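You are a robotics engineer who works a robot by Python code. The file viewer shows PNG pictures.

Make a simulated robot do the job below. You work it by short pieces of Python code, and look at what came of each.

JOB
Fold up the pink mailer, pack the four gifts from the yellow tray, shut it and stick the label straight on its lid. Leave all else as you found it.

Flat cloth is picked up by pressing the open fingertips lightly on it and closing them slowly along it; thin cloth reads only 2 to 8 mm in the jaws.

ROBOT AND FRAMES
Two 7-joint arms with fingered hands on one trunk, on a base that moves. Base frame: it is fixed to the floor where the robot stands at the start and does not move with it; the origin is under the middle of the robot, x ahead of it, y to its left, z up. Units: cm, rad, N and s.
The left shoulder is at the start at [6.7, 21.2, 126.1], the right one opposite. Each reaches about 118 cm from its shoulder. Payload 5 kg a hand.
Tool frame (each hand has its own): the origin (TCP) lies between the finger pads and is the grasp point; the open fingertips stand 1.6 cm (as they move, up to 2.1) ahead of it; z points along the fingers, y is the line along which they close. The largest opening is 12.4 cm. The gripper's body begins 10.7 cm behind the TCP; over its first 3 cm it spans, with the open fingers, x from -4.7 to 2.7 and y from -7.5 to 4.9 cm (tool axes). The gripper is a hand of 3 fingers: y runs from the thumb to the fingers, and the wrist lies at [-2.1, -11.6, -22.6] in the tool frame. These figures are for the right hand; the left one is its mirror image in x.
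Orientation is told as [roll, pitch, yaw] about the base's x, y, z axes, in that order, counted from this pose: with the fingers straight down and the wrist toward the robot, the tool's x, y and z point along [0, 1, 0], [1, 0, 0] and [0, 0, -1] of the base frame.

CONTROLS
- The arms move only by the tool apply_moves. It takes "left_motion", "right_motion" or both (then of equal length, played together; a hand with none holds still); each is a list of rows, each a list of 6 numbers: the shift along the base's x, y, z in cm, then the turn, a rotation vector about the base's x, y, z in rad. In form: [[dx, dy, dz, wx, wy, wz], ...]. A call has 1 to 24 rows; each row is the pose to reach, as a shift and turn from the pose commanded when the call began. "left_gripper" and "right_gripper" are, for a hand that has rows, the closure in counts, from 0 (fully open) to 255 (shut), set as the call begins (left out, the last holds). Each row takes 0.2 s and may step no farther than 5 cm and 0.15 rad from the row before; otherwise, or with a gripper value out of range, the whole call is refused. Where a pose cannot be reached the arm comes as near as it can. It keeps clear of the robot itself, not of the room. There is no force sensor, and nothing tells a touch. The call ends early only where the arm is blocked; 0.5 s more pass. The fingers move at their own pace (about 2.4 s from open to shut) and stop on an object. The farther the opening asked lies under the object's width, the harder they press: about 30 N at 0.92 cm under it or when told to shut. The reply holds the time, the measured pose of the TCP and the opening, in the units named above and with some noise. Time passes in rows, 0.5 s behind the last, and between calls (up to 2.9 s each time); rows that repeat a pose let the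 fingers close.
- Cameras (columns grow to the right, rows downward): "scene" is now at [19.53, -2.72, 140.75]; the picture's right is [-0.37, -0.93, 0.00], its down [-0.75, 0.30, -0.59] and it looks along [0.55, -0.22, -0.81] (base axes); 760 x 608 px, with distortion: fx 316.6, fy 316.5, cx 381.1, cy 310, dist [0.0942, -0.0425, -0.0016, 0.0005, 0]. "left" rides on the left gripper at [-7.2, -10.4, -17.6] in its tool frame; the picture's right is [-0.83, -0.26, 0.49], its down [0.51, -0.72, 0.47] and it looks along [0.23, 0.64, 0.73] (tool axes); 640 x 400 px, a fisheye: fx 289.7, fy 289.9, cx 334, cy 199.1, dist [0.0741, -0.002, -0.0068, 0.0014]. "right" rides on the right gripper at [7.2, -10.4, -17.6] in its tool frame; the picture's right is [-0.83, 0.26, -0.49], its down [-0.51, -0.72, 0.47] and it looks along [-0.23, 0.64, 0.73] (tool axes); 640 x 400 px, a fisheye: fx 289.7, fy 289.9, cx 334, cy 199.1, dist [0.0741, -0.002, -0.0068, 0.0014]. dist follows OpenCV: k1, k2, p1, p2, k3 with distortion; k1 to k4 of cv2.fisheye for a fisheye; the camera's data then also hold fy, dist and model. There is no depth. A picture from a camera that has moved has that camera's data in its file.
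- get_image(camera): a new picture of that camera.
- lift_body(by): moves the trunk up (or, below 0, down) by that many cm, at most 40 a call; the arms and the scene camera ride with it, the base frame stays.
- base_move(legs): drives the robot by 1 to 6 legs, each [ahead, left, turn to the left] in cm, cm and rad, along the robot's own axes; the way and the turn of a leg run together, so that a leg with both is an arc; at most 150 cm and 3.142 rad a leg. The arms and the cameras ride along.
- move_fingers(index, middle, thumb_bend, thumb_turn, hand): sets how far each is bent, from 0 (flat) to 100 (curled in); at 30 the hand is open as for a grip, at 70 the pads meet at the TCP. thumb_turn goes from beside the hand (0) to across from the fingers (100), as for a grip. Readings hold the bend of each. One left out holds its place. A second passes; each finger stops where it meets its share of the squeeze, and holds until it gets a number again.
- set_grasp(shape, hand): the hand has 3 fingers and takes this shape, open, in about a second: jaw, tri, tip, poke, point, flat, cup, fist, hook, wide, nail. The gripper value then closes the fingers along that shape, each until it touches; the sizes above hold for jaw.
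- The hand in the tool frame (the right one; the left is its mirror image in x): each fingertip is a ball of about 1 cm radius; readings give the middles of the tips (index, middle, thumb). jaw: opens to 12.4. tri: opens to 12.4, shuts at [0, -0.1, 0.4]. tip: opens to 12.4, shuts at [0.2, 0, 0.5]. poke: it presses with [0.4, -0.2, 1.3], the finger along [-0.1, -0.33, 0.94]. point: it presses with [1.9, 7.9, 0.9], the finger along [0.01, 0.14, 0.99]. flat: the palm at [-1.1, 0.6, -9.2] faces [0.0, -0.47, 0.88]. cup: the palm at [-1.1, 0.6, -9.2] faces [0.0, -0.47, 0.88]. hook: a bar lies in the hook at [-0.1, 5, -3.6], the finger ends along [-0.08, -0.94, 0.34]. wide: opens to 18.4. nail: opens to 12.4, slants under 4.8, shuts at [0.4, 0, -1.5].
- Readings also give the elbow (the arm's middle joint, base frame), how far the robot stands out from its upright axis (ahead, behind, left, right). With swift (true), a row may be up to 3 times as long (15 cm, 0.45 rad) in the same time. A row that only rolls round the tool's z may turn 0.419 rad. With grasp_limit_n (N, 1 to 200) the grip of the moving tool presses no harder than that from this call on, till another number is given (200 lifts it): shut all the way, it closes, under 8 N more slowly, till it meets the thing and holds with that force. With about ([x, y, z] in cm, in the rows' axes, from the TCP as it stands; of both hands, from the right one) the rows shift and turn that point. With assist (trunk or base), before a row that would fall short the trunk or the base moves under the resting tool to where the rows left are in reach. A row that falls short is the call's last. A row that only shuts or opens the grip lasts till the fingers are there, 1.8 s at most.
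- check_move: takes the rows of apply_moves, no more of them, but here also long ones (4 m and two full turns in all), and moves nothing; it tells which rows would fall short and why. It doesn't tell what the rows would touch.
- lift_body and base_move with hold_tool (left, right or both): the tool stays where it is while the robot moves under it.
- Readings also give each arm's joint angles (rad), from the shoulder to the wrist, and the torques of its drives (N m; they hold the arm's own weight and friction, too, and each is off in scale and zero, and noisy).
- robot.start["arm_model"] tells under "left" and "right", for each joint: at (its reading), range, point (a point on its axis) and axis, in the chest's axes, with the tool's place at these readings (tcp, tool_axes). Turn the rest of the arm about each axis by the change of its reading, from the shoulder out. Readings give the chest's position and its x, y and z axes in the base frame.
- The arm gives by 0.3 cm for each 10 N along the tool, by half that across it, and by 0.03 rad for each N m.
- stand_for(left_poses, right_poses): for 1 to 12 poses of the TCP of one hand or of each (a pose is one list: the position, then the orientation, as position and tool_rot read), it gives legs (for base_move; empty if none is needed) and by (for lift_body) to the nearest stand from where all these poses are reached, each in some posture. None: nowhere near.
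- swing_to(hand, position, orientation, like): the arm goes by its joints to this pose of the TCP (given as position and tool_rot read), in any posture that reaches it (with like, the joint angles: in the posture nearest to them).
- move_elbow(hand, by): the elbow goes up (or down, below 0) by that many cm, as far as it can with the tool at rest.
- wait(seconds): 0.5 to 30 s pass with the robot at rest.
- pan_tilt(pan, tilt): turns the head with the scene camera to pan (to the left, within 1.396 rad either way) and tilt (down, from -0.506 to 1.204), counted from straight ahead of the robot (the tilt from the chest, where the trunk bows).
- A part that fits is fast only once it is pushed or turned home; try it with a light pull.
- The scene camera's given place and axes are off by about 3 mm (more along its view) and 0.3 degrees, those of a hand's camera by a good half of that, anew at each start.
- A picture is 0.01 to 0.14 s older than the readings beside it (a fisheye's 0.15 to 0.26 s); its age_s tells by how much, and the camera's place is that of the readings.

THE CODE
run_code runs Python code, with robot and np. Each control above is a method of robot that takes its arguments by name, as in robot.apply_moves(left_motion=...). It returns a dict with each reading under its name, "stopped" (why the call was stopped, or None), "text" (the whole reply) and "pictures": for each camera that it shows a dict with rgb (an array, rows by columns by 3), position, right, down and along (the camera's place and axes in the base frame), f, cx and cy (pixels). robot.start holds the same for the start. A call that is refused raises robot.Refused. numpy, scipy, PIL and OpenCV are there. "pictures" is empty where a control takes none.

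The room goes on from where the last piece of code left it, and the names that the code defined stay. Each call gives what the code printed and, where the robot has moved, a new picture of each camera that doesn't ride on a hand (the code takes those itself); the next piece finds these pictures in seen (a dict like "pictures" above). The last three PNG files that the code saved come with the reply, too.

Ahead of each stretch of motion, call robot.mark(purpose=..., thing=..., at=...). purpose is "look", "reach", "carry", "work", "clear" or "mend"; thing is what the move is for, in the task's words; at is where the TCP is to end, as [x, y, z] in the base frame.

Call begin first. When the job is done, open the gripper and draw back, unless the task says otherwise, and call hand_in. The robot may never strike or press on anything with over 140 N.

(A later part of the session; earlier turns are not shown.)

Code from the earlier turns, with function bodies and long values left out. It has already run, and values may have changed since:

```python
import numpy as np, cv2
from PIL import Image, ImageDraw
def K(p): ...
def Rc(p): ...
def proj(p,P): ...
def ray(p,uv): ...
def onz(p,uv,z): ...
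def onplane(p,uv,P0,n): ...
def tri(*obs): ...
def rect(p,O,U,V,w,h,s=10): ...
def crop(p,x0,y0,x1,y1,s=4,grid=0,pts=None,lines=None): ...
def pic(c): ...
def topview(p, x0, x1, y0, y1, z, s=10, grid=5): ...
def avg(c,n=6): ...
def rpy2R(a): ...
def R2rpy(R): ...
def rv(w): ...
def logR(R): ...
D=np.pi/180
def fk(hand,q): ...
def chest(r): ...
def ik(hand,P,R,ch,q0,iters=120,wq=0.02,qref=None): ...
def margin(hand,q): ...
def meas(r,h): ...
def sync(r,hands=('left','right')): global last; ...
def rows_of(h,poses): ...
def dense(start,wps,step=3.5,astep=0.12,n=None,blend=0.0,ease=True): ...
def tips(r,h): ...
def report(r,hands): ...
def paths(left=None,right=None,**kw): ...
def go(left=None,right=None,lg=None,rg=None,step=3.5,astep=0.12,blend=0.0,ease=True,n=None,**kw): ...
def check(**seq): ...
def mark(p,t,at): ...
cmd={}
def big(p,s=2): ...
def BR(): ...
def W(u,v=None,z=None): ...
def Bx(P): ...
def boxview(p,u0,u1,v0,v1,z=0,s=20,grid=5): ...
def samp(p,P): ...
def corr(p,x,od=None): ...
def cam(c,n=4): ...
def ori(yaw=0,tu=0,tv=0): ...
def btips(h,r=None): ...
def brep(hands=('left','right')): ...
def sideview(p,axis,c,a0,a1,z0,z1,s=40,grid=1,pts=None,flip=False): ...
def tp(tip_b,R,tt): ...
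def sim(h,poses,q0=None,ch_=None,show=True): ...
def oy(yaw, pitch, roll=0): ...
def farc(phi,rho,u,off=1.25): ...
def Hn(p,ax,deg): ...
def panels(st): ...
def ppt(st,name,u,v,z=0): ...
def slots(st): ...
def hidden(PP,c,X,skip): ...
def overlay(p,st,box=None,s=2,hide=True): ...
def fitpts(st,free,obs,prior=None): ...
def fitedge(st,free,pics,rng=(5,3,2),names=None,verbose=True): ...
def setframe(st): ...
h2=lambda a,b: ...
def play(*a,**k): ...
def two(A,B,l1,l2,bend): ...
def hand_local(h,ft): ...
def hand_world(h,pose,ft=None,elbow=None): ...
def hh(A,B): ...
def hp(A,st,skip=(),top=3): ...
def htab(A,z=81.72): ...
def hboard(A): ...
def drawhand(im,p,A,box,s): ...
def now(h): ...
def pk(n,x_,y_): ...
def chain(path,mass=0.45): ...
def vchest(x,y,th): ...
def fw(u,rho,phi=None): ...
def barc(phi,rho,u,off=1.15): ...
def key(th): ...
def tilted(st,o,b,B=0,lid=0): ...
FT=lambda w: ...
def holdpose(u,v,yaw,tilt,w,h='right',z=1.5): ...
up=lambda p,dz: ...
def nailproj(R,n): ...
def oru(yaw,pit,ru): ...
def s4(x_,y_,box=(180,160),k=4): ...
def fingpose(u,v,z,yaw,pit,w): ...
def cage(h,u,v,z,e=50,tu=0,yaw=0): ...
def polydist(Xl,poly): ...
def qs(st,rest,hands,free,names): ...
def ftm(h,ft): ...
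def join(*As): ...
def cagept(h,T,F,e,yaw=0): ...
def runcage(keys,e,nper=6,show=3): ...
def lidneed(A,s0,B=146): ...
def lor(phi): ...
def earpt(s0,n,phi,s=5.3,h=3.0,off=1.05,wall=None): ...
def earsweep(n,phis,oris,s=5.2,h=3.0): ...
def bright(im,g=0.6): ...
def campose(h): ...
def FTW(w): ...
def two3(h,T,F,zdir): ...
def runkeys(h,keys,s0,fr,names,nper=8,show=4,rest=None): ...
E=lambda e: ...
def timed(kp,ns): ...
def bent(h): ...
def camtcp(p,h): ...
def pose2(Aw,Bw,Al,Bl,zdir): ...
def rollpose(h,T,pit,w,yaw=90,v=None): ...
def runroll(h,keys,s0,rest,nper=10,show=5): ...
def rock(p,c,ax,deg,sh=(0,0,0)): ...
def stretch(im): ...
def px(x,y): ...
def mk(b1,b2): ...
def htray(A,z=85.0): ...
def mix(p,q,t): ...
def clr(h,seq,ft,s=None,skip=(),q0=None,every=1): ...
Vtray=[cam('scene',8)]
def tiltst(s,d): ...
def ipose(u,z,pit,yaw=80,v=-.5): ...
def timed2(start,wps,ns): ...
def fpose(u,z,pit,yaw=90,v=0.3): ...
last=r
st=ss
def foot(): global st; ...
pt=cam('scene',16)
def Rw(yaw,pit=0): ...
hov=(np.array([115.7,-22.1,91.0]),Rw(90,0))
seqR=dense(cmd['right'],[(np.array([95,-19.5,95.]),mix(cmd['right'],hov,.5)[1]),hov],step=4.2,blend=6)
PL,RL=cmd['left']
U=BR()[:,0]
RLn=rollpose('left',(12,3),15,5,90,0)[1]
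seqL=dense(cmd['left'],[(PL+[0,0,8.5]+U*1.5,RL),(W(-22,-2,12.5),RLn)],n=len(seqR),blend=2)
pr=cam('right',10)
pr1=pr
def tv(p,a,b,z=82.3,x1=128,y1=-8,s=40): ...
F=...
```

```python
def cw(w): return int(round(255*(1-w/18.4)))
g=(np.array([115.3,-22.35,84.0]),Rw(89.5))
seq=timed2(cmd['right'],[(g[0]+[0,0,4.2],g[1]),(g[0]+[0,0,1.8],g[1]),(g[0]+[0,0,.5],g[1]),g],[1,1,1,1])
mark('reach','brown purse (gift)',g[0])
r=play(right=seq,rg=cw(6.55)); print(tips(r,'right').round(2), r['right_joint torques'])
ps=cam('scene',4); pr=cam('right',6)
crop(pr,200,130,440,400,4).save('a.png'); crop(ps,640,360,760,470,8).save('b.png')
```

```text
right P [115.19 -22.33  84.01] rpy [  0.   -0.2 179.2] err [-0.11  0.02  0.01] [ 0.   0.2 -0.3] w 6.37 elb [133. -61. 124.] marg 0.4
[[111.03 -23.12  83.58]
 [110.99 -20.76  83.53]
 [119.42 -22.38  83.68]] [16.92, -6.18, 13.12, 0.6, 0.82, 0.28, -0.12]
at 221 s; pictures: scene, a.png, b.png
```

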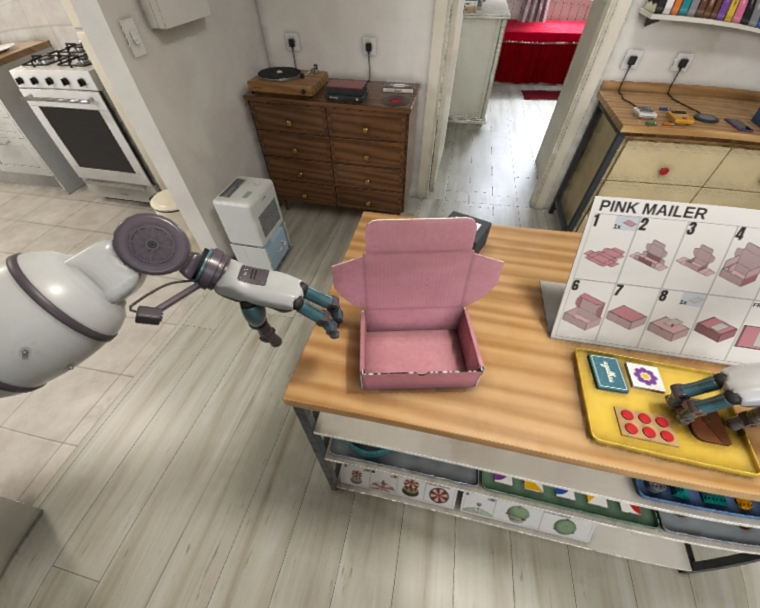

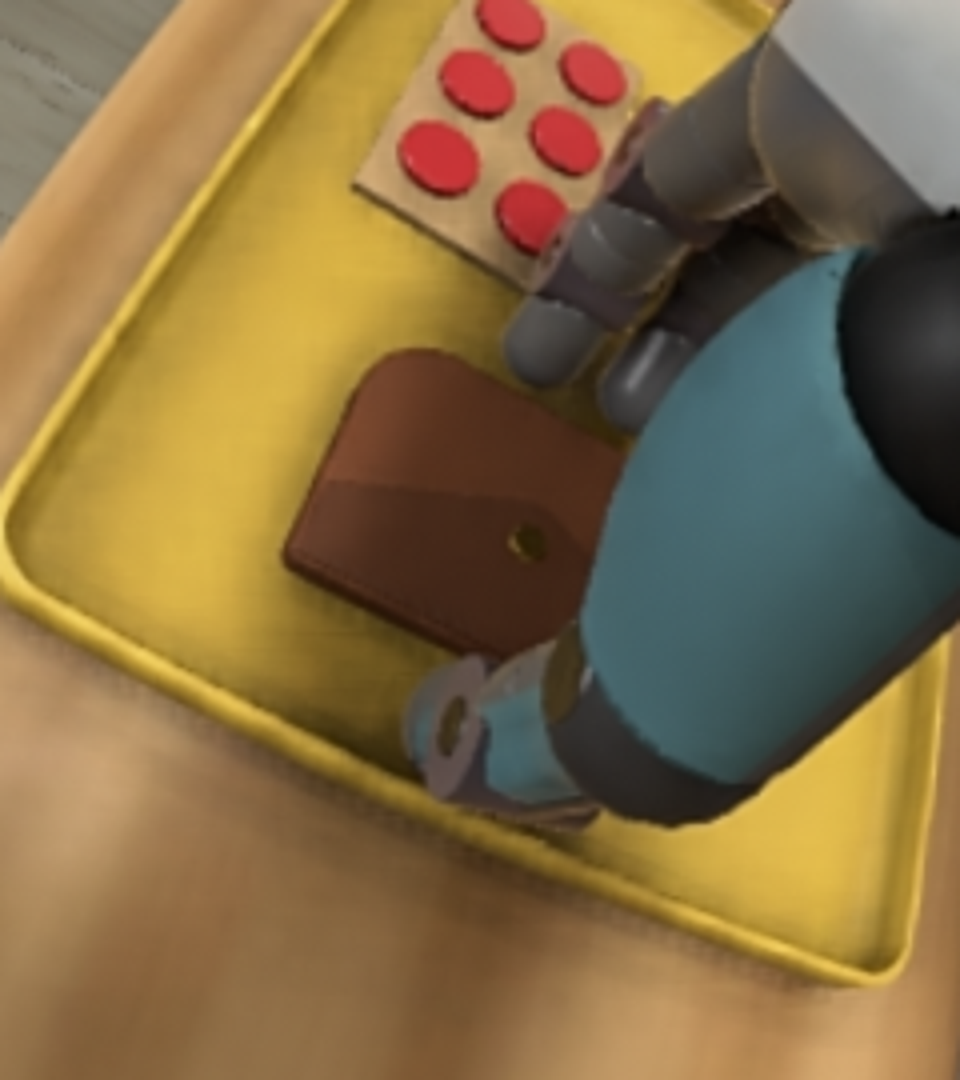

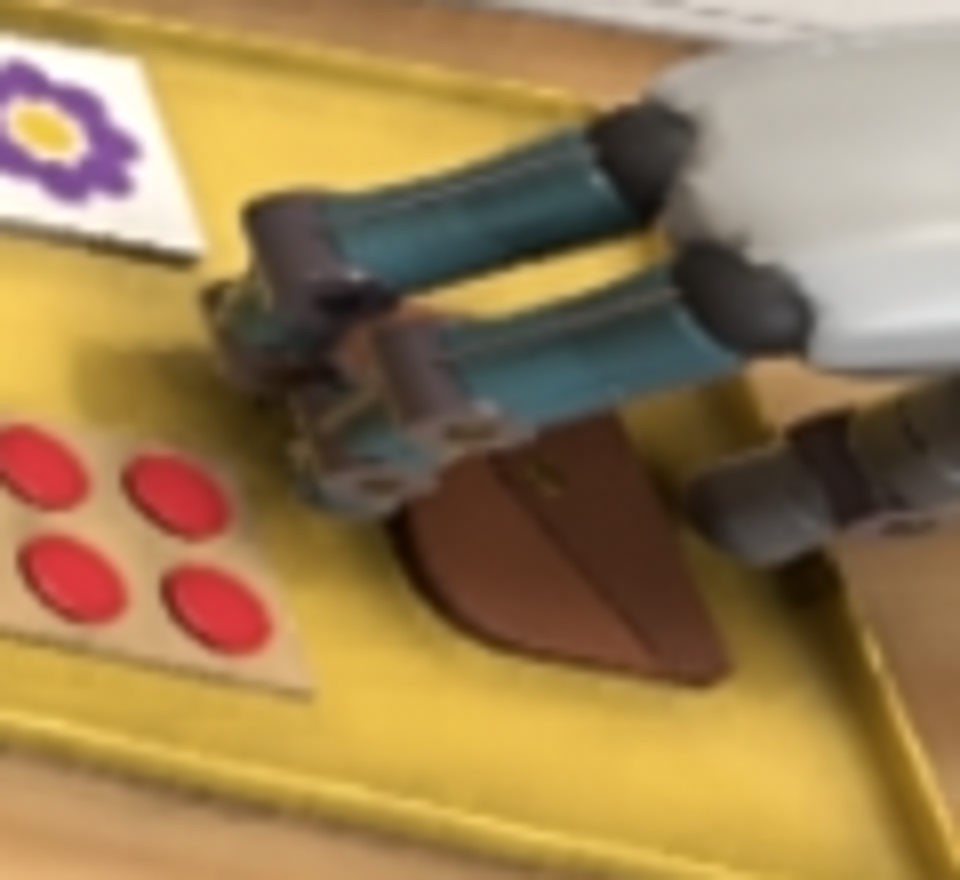

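```python
from scipy import ndimage as ndi
def reds(p,z=83.0,x0=98,x1=112,y0=-30,y1=-21,s=30):
    im=np.asarray(topview(p,x0,x1,y0,y1,z,s,100)).astype(float); m=(im[...,0]>2.2*im[...,1])&(im[...,0]>110)
    lab,n=ndi.label(m); o=[]
    for i in range(1,n+1):
        a=(lab==i).sum()/s/s
        if a>2.6: c=ndi.center_of_mass(lab==i); o.append((x1-c[0]/s,y1-c[1]/s,a))
    return np.array(sorted(o,key=lambda t:(round(t[0]/2.8),t[1])))
pr2=pr
for z in (82.5,83.0):
    print(z); print(reds(pr1,z).round(2).tolist()); print(reds(pr2,z).round(2).tolist()); print(reds(pt,z).round(2).tolist())
```

```text
82.5
[[101.75, -26.76, 3.05], [101.81, -24.12, 3.06], [104.57, -26.83, 3.1], [104.64, -24.2, 3.09], [107.42, -26.89, 3.07], [107.46, -24.27, 2.98]]
[[101.83, -26.56, 3.07], [101.89, -23.9, 3.08], [104.63, -26.64, 3.11], [104.7, -23.98, 3.19], [107.47, -26.7, 3.11]]
[[105.28, -26.62, 2.7], [105.33, -23.98, 2.69], [108.1, -26.69, 2.65], [108.14, -24.04, 2.77]]
83.0
[[104.98, -26.88, 2.99], [102.21, -26.81, 2.92], [102.27, -24.22, 2.95], [107.77, -26.94, 2.95], [105.05, -24.3, 2.96], [107.81, -24.36, 2.88]]
[[102.45, -26.65, 2.91], [102.51, -24.05, 2.93], [105.18, -26.72, 2.96], [105.25, -24.14, 3.02], [107.95, -26.78, 2.95]]
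[[104.92, -26.88, 2.64], [104.97, -24.27, 2.64], [107.72, -26.96, 2.62], [107.75, -24.33, 2.72]]
at 221 s; pictures: none, as the robot has not moved
```

```python
g2=(g[0]-[0,0,.25],g[1])
r=play(right=[g2]*4,rg=255,grasp_limit_n=12); print(tips(r,'right').round(2), r['right_joint torques'],r['right_bend'])
pr=cam('right',4); crop(pr,200,130,440,400,4).save('a.png')
```

```text
right P [115.18 -22.3   83.98] rpy [  0.   -0.2 179.2] err [-0.12  0.05  0.23] [ 0.   0.2 -0.3] w 4.99 elb [133. -61. 124.] marg 0.4
[[111.85 -23.1   83.52]
 [111.88 -20.71  83.64]
 [119.   -22.38  83.67]] [13.5, -5.42, 12.31, 0.84, 0.52, 0.21, -0.13] [55.0, 55.0, 54.0, 100.0]
at 222 s; pictures: scene, a.png
```

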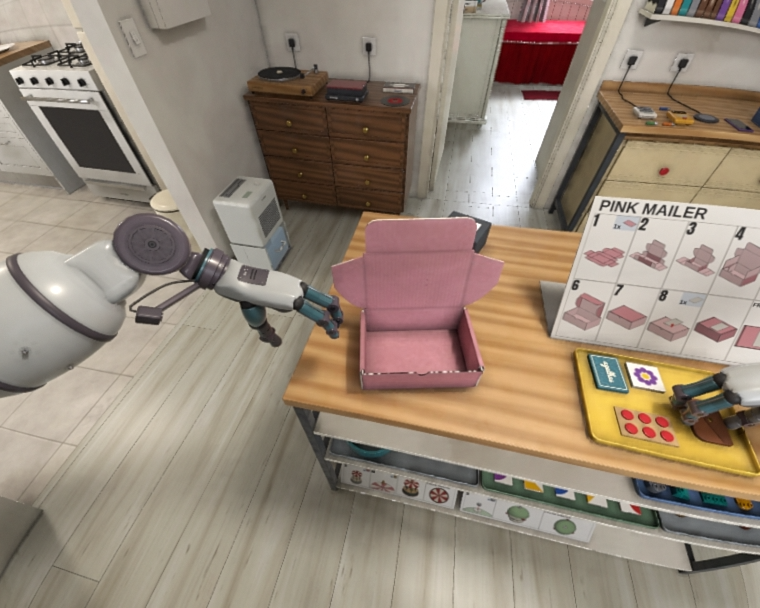

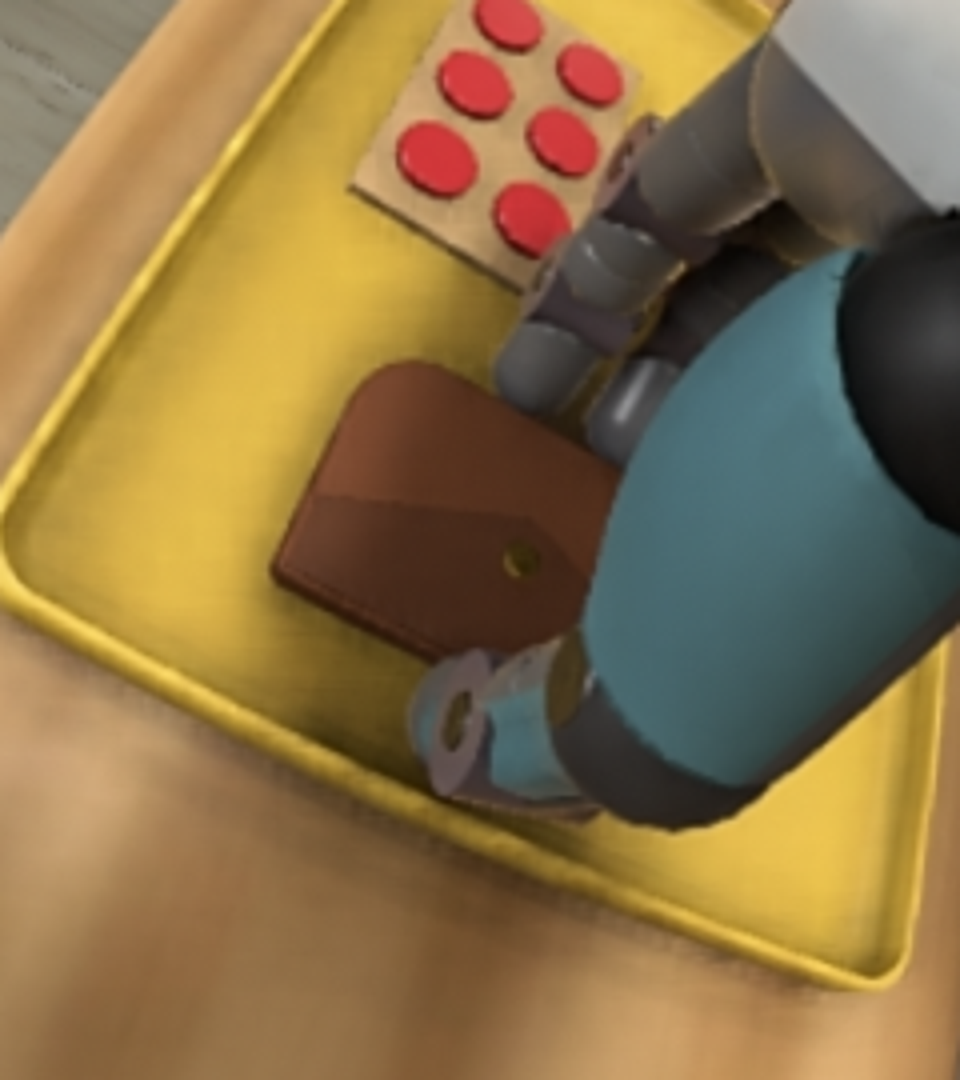

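```python
seq=[(g[0]+[0,0,z],g[1]) for z in (.5,1.4,2.8,4.5)]
mark('carry','brown purse (gift)',W(-3.8,1.2,1.9))
r=play(right=seq); print(tips(r,'right').round(2),r['right_bend'])
pr=cam('right',4); crop(pr,200,130,440,400,4).save('a.png')
```

```text
right P [115.1  -22.33  88.56] rpy [  0.   -0.2 179.2] err [-0.2   0.02  0.06] [ 0.   0.2 -0.3] w 2.55 elb [134. -62. 123.] marg 0.51
[[113.   -23.19  88.08]
 [112.99 -20.81  88.07]
 [117.62 -22.35  88.15]] [63.0, 62.0, 61.0, 100.0]
at 224 s; pictures: scene, a.png
```

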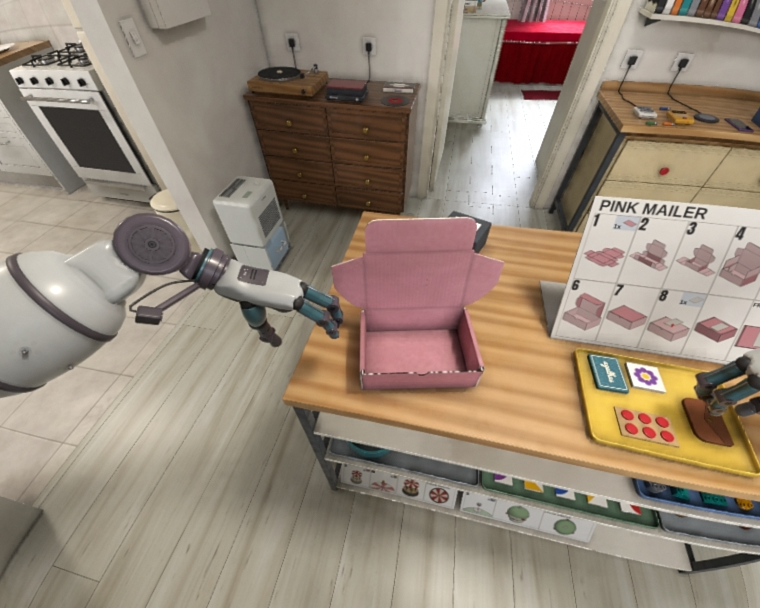

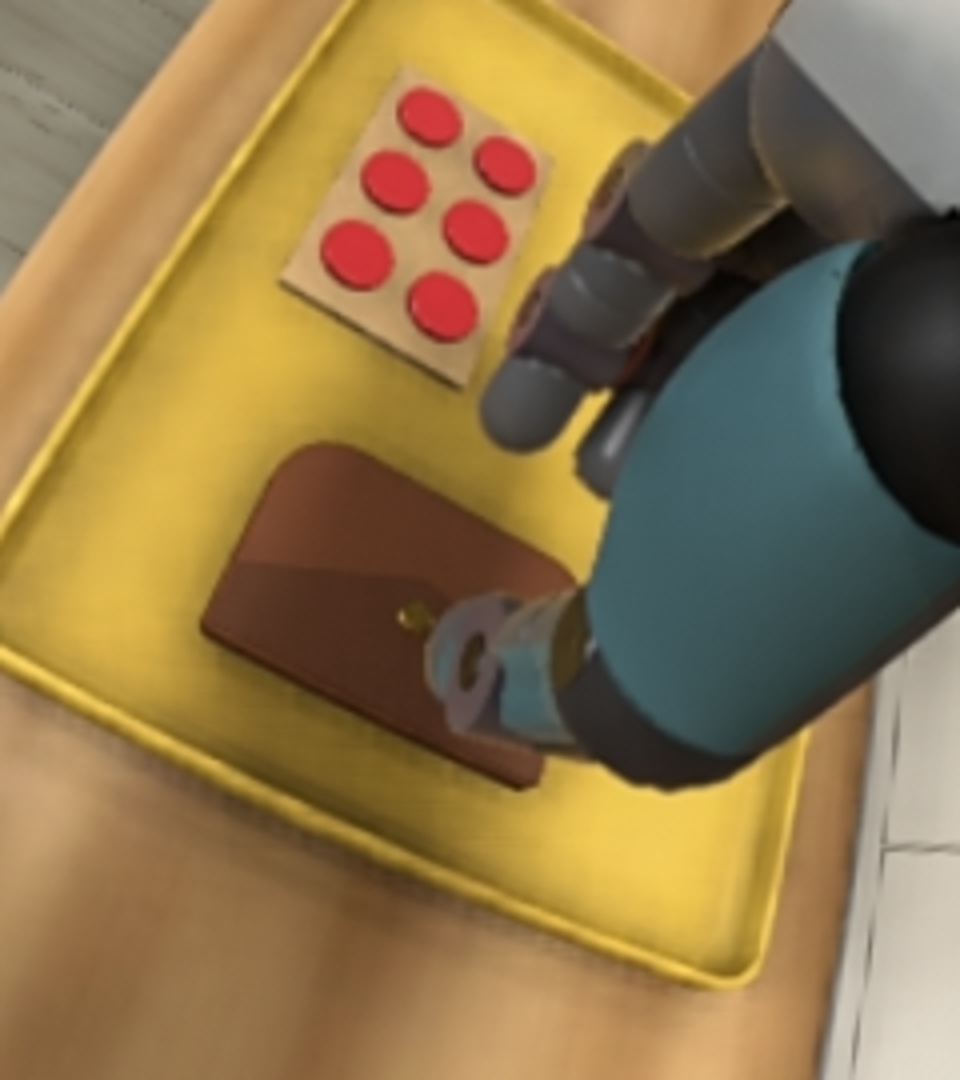

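```python
mark('mend','brown purse (gift)',g[0])
r=robot.set_grasp(shape='nail',hand='right'); last=r
print(r['right_fingertips'],r['right_bend'],r['right_gripper_width'])
pr=cam('right',6); pr3=pr; big(pr,2).save('a.png'); topview(pr,104,124,-33,-14,83.2,50,1).save('b.png')
```

```text
[[0.1, 6.73, 0.44], [-1.25, -0.43, -5.67], [0.04, -6.88, 0.28]] [32.0, 92.0, 34.0, 98.0] 11.43
at 225 s; pictures: scene, a.png, b.png
```

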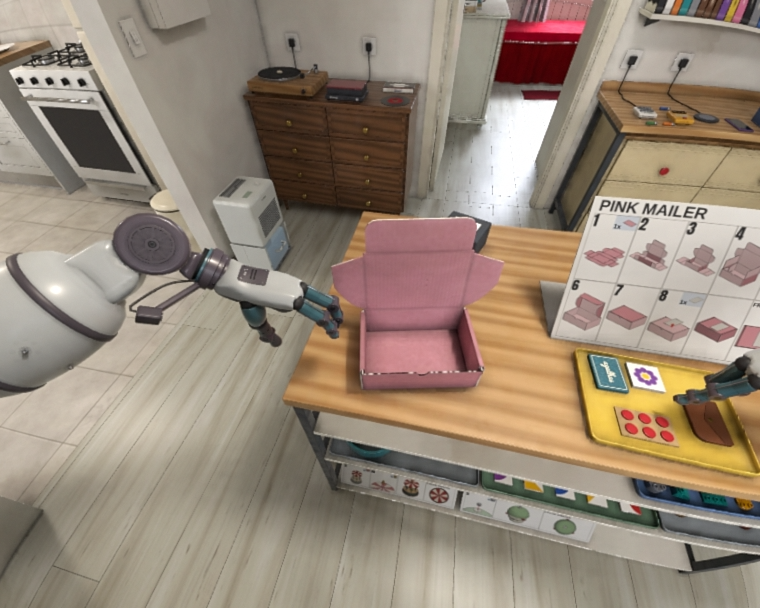

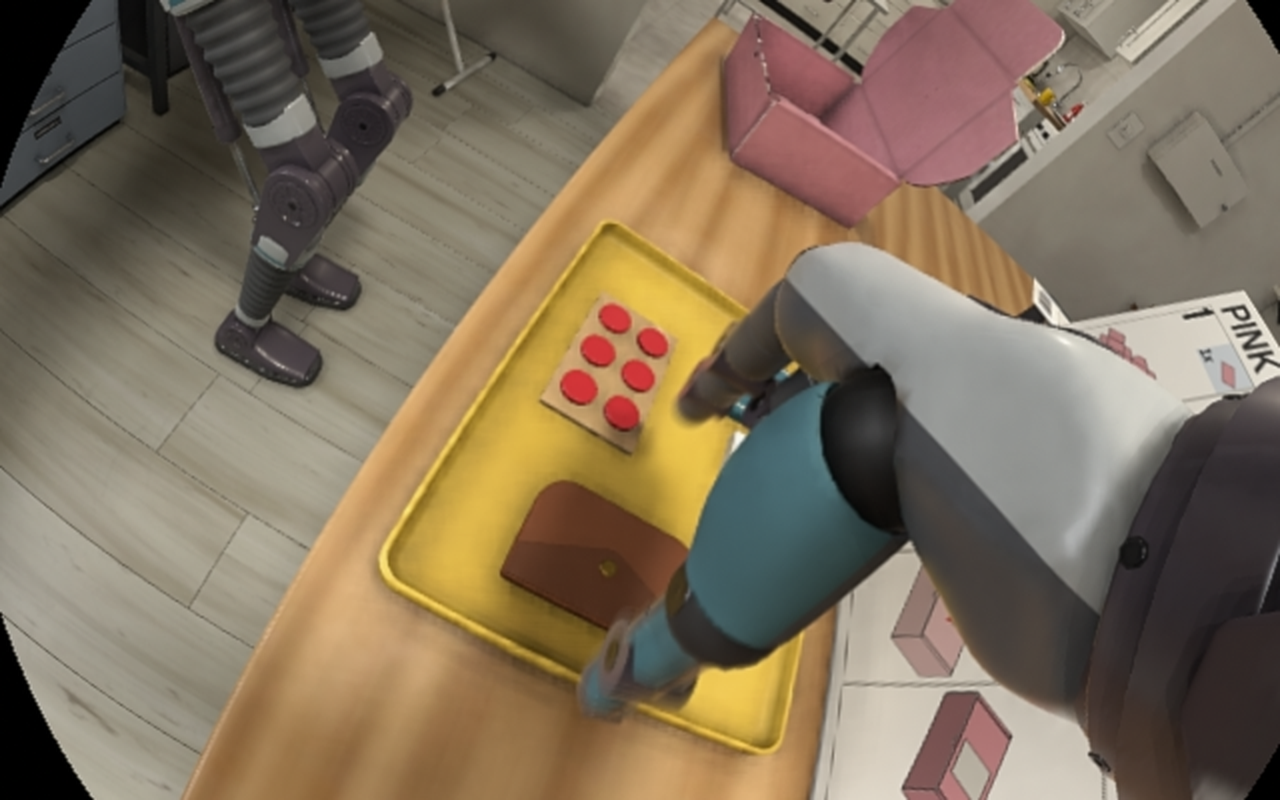

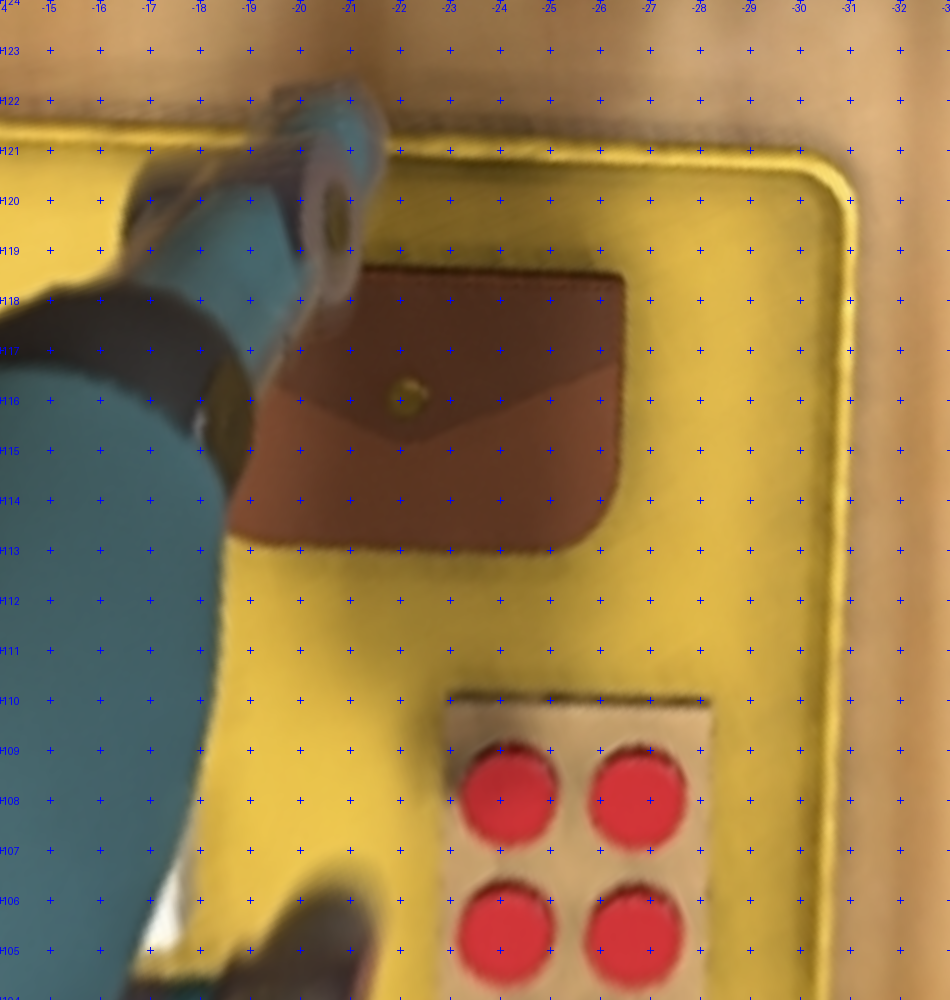

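```python
def cn(w): return int(round(255*(1-w/12.4)))
p1=(np.array([115.75,-22.2,85.9]),Rw(88))
r=play(right=dense(cmd['right'],[p1],n=6,ease=False),rg=cn(6.1),grasp_limit_n=200)
print(r['right_fingertips'],r['right_bend'],r['right_gripper_width']); print(bent('right'))
pr=cam('right',6); ps=cam('scene',8); crop(pr,240,150,420,400,4).save('a.png'); crop(ps,660,340,760,450,9).save('b.png')
```

```text
right P [115.78 -22.11  86.01] rpy [  0.1  -0.2 177.7] err [0.03 0.09 0.11] [-0.1  0.2 -0.3] w 6.11 elb [134. -62. 124.] marg 0.48
[[0.12, 3.94, -0.38], [-1.25, -0.43, -5.67], [0.02, -4.12, -0.52]] [54.0, 93.0, 45.0, 100.0] 6.11
[[47.4, -14.7, 4.5], [52.0, -14.5, 9.7], [55.2, -16.8, 4.6]]
at 228 s; pictures: scene, a.png, b.png
```

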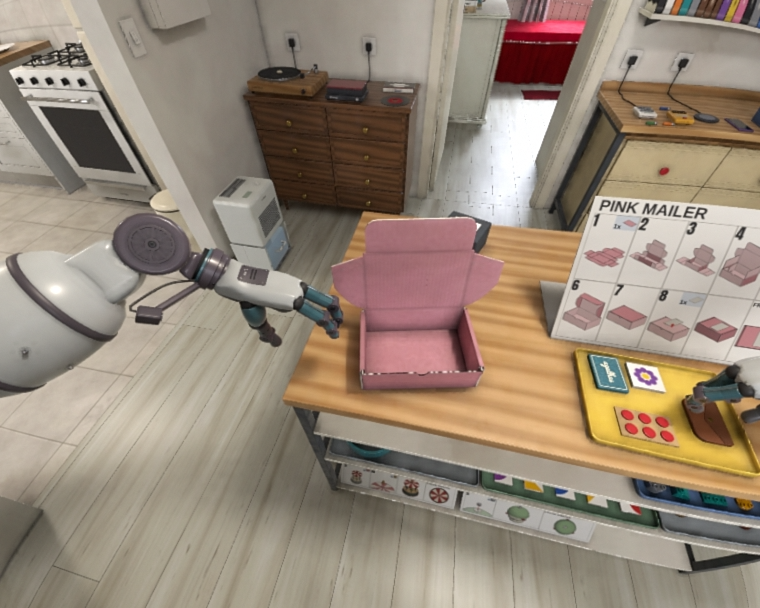

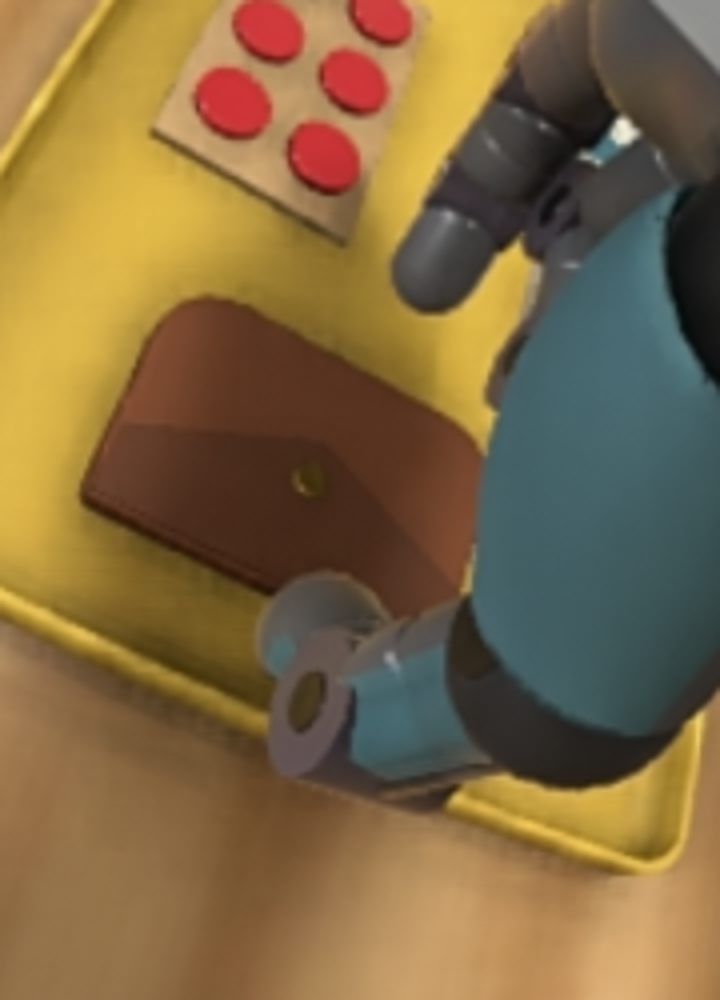

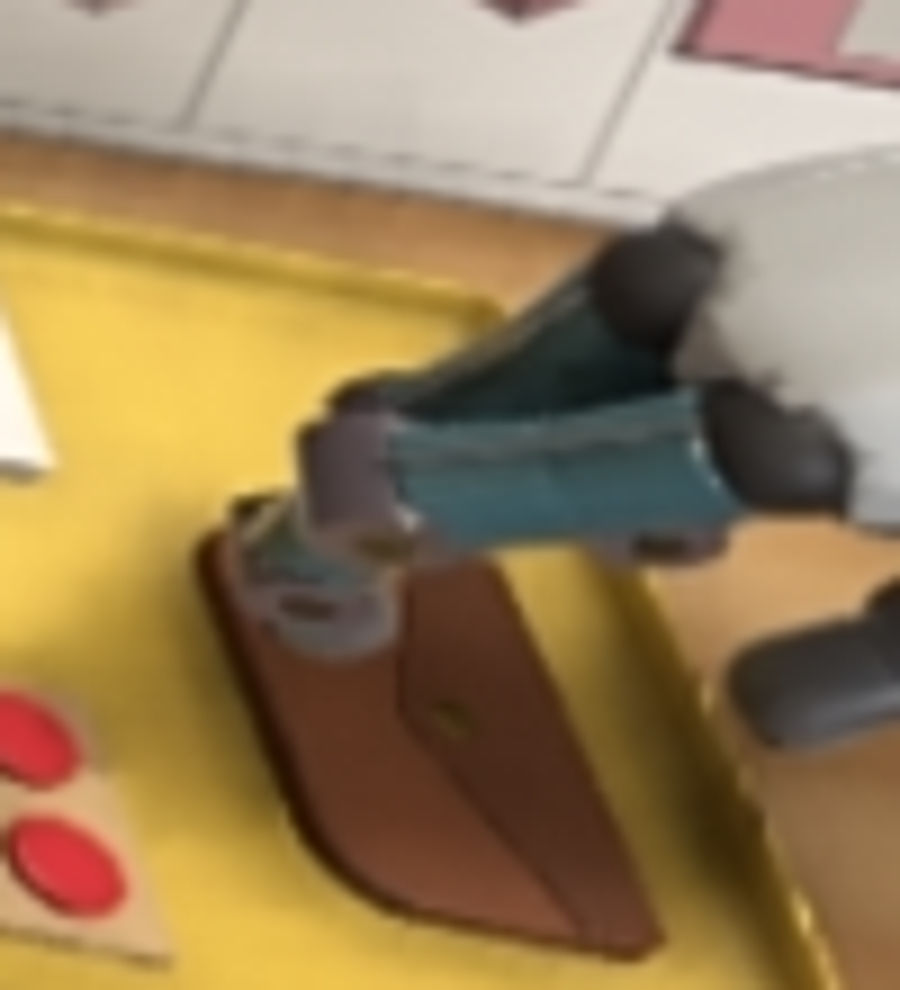

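```python
def ptool(p,uv,xx,h='right'):
    P,R=meas(last,h); X=onplane(p,uv,P+R[:,0]*xx,R[:,0]); return R.T@(X-P)
for xx in (1.1,1.3):
    print('nail IP',ptool(pr,(240+307/4-.5,150+700/4-.5),xx).round(2),'MCP',ptool(pr,(240+478/4-.5,150+650/4-.5),xx+.2).round(2))
P,R=meas(last,'right')
box=(285,200,365,360); k=7; im=bright(crop(pr,*box,k),.55); d=ImageDraw.Draw(im)
for f,rr in zip(np.array(last['right_fingertips'])[[0,2]],(1.0,1.0)):
    c=P+R@f; e=(c-pr['position'])/np.linalg.norm(c-pr['position']); a=np.cross(e,[0,0,1]); a/=np.linalg.norm(a); b=np.cross(e,a)
    for t in np.linspace(0,2*np.pi,30):
        q=(proj(pr,c+rr*(a*np.cos(t)+b*np.sin(t)))+.5-box[:2])*k; d.ellipse([q[0]-1,q[1]-1,q[0]+1,q[1]+1],fill=(0,255,0))
im.save('a.png')
# jaw-shape thumb in the earlier picture
Pq,Rq=np.array([115.19,-22.33,84.01]),Rw(89.2)
X=onplane(pr2,(200+453/4-.5,130+725/4-.5),Pq+Rq[:,0]*1.2,Rq[:,0]); print('jaw IP',(Rq.T@(X-Pq)).round(2))
psl=cam('scene',12); bright(crop(psl,235,280,355,355,10),.7).save('b.png')
```

```text
nail IP [ 1.1  -6.28 -2.78] MCP [ 1.3  -6.39 -7.37]
nail IP [ 1.3  -6.43 -3.26] MCP [ 1.5  -6.53 -7.72]
jaw IP [ 1.2  -5.33 -1.87]
at 228 s; pictures: a.png, b.png
```

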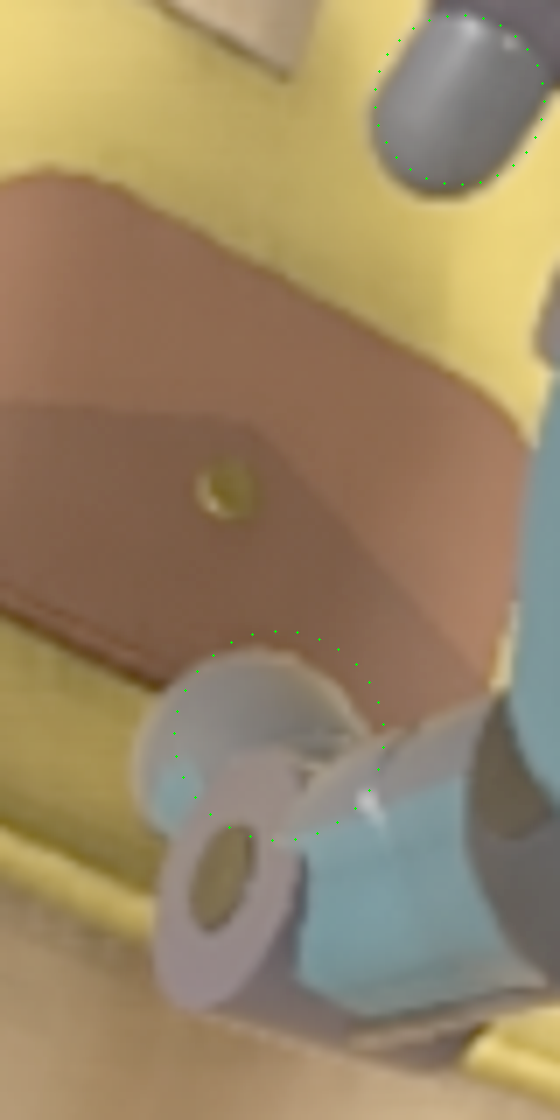

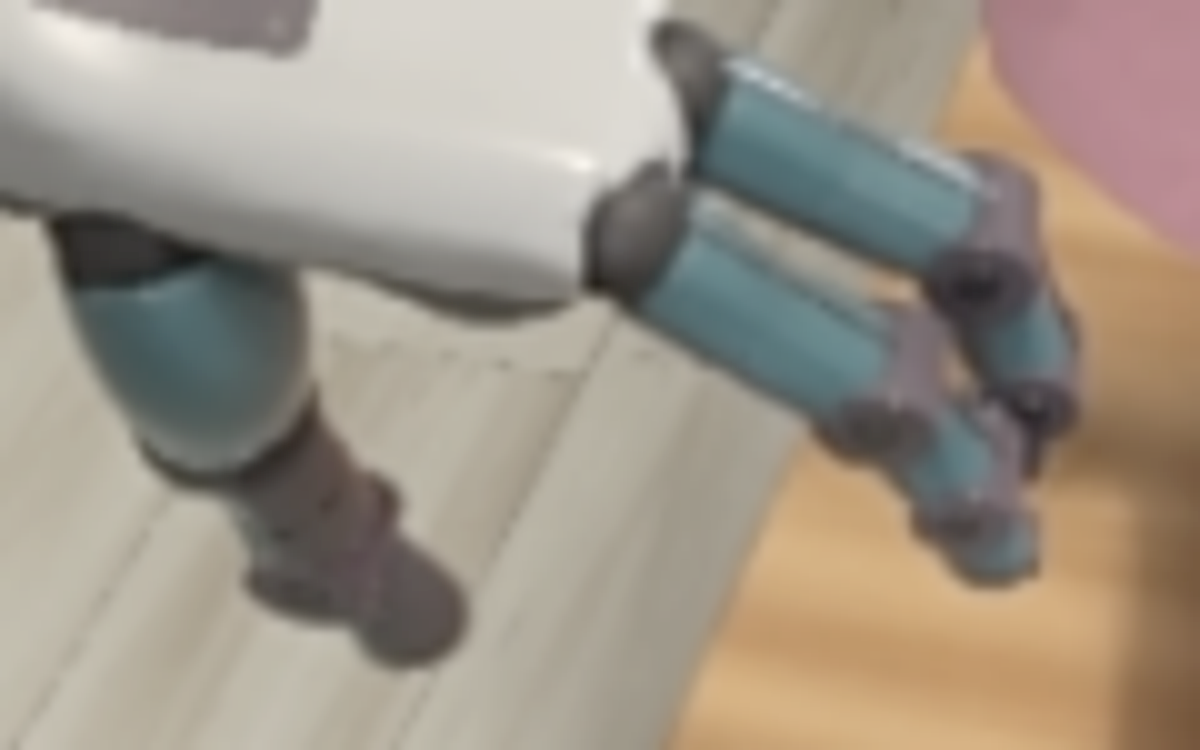

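```python
Rg=Rw(88)
seq=[(np.array([x,-22.25,z]),Rg) for x,z in ((115.85,85.0),(115.85,84.0),(115.85,83.3),(115.7,82.95),(115.25,82.75),(114.85,82.6))]
mark('reach','brown purse (gift)',seq[-1][0])
r=play(right=seq,rg=cn(5.45)); print(r['right_fingertips'],r['right_bend'],r['right_gripper_width'],tips(r,'right').round(2),r['right_joint torques'])
pr=cam('right',6); ps=cam('scene',8); crop(pr,240,150,420,400,4).save('a.png'); topview(pr,104,124,-33,-14,83.2,50,1).save('b.png')
```

```text
right P [114.75 -22.2   82.64] rpy [  0.1  -0.2 177.7] err [-0.1   0.05  0.04] [-0.1  0.2 -0.3] w 5.45 elb [133. -60. 124.] marg 0.44
[[0.24, 3.79, -0.91], [-1.26, -0.4, -5.78], [0.24, -3.8, -1.1]] [57.0, 93.0, 43.0, 100.0] 5.45 [[110.96 -22.28  83.56]
 [115.22 -20.95  88.42]
 [118.54 -22.59  83.73]] [16.04, -3.23, 13.3, 0.72, 0.77, 0.25, -0.11]
at 230 s; pictures: scene, a.png, b.png
```

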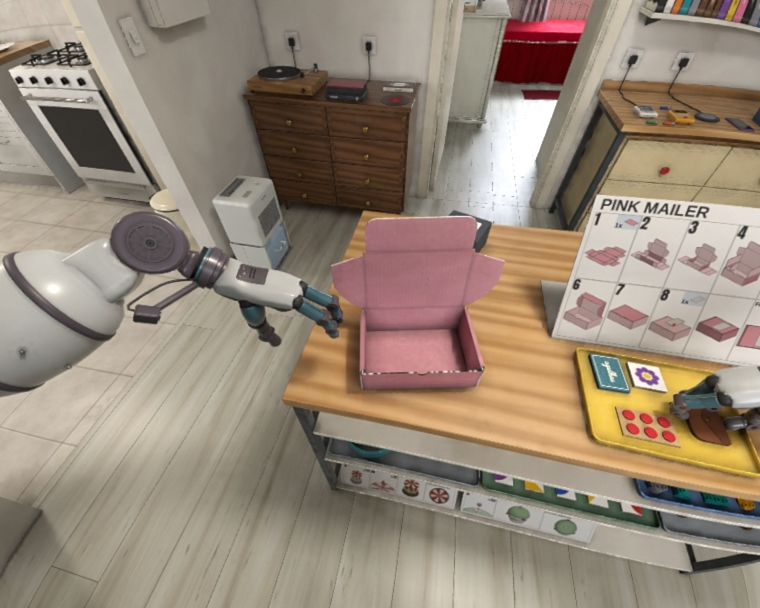

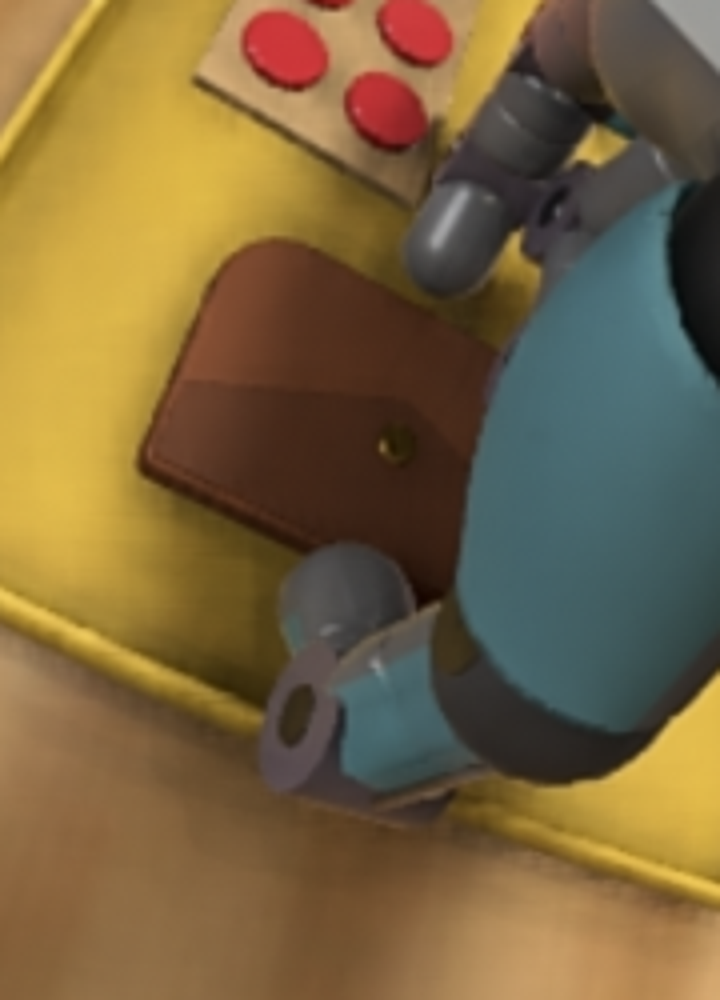

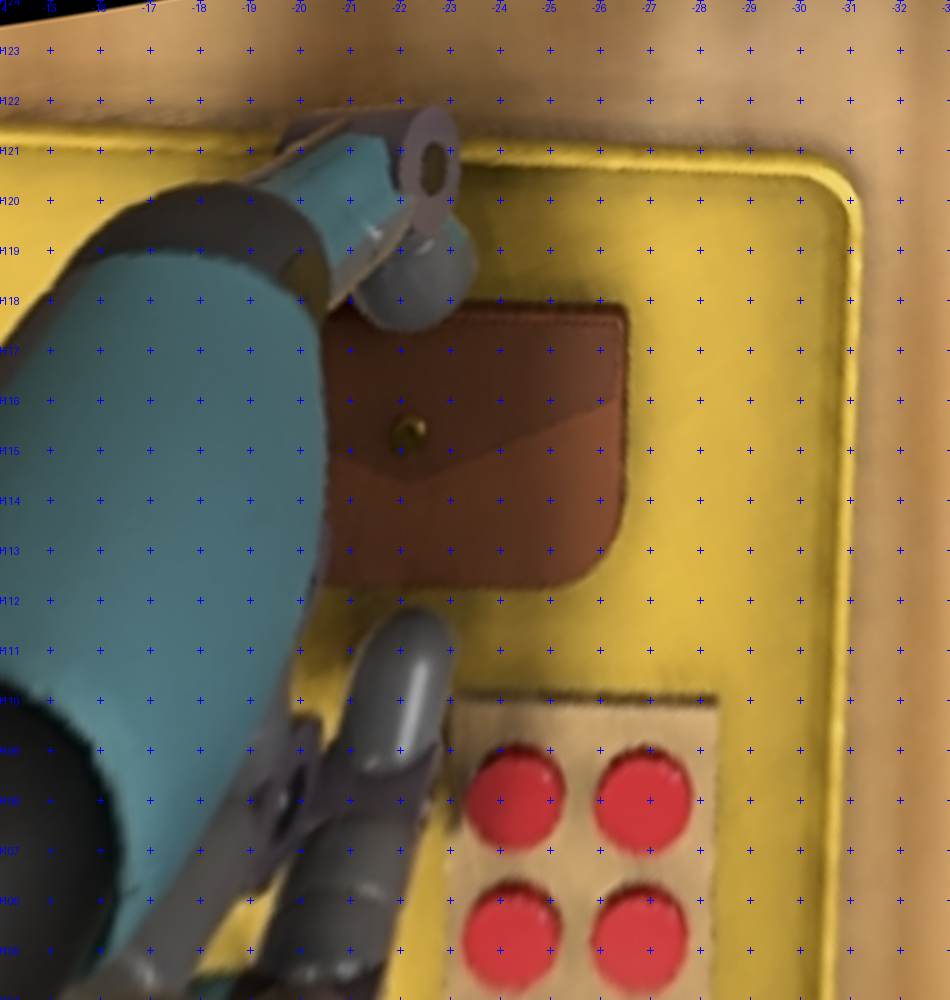

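```python
Rg=Rw(88,1.2)
seq=[(np.array([114.95,-22.25,z]),Rg) for z in (82.25,82.05,82.0,82.0)]
r=play(right=seq,rg=255,grasp_limit_n=6); print(r['right_fingertips'],r['right_bend'],r['right_gripper_width'],tips(r,'right').round(2),r['right_joint torques'])
pr=cam('right',6); crop(pr,240,150,420,400,4).save('a.png'); topview(pr,104,124,-33,-14,83.2,50,1).save('b.png')
print(np.array([W(x) for x in bent('right')]).round(2))
```

```text
right P [114.84 -22.39  82.58] rpy [  0.2  -0.7 177.7] err [-0.11 -0.14  0.58] [-0.2 -0.4 -0.3] w 5.12 elb [133. -60. 124.] marg 0.44
[[0.26, 3.38, -1.23], [-1.3, -0.39, -6.59], [0.28, -3.44, -1.32]] [62.0, 97.0, 43.0, 100.0] 5.12 [[111.47 -22.51  83.85]
 [115.37 -21.09  89.16]
 [118.28 -22.81  83.86]] [12.16, -3.69, 10.04, -0.72, -0.07, 0.04, -0.37]
[[111.52 -22.55  83.42]
 [115.47 -20.98  88.62]
 [118.36 -22.74  83.32]]
at 231 s; pictures: scene, a.png, b.png
```

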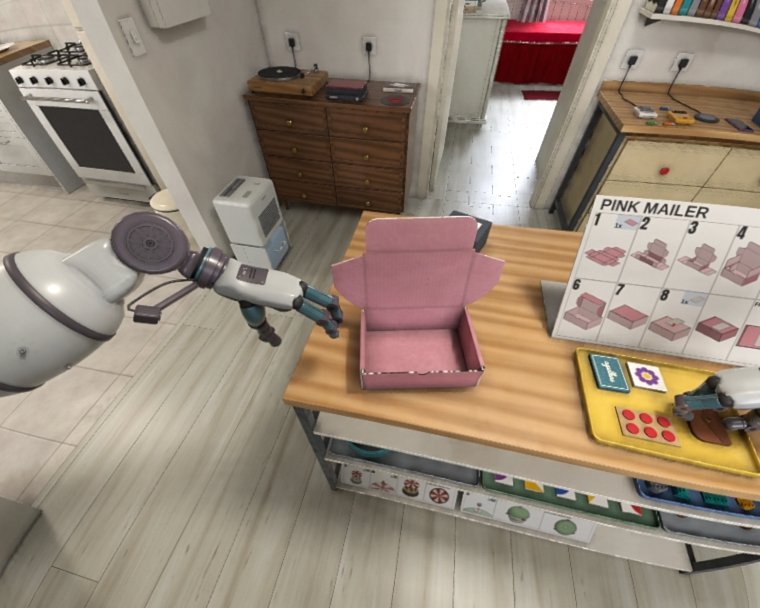

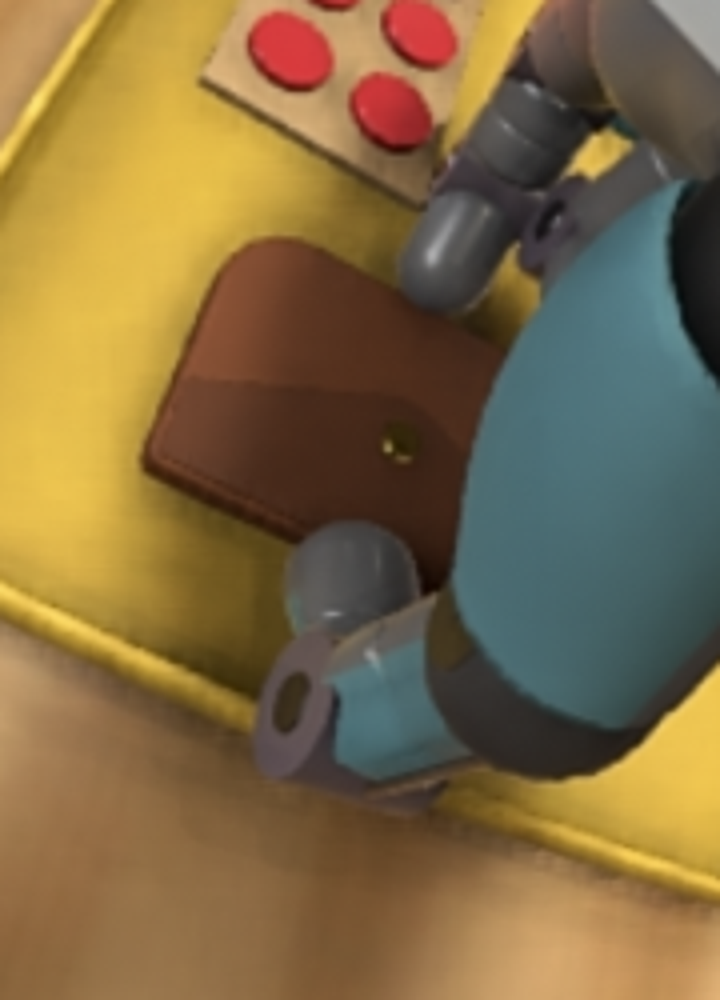

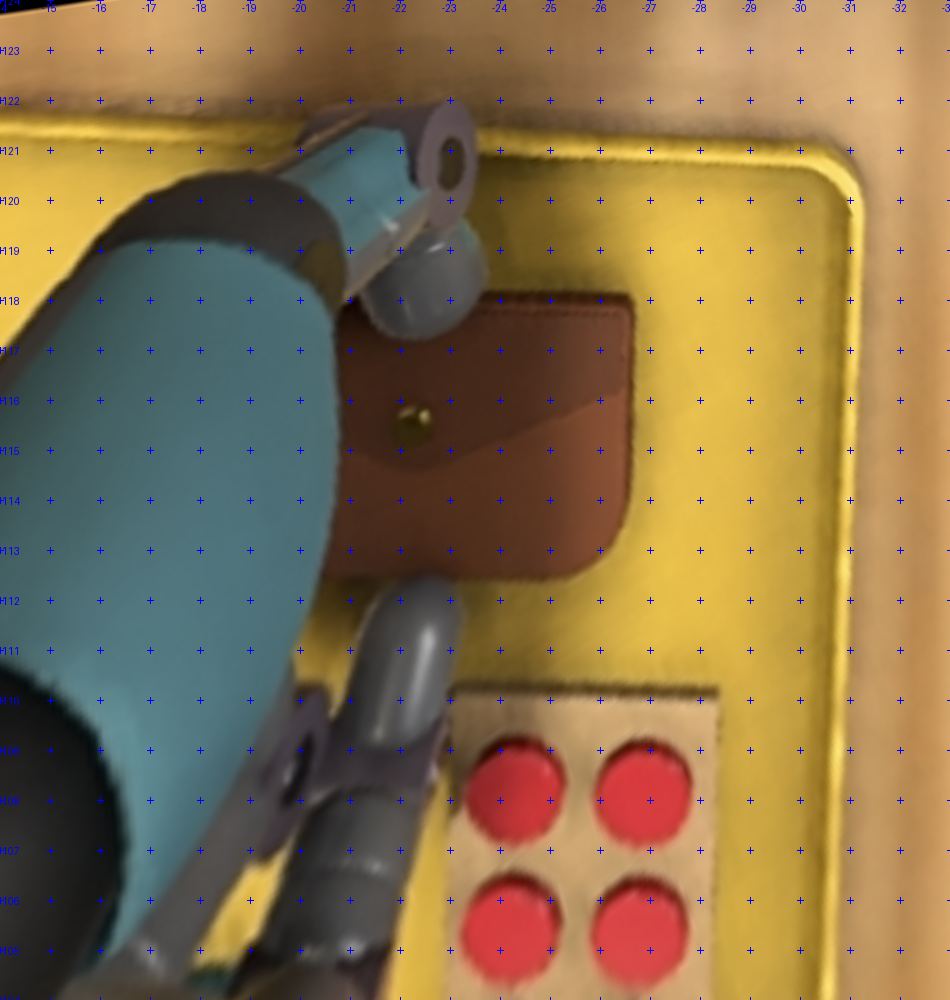

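```python
seq=[(np.array([114.95,-22.3,z]),Rg) for z in (82.5,83.1,83.9,84.7,85.5)]
mark('carry','brown purse (gift)',W(0,1.2,.6))
r=play(right=seq); print(r['right_fingertips'],r['right_bend'],r['right_gripper_width'],tips(r,'right').round(2))
pr=cam('right',4); crop(pr,240,150,420,400,4).save('a.png')
```

```text
right P [115.07 -22.42  85.62] rpy [  0.2  -1.1 177.8] err [ 0.12 -0.12  0.12] [-0.2 -0.  -0.2] w 5.12 elb [134. -62. 124.] marg 0.51
[[0.4, 3.31, -1.19], [-1.18, -0.32, -7.06], [0.16, -3.5, -1.26]] [63.0, 100.0, 43.0, 100.0] 5.12 [[111.77 -22.69  86.88]
 [115.58 -21.24  92.67]
 [118.59 -22.71  86.81]]
at 233 s; pictures: scene, a.png
```

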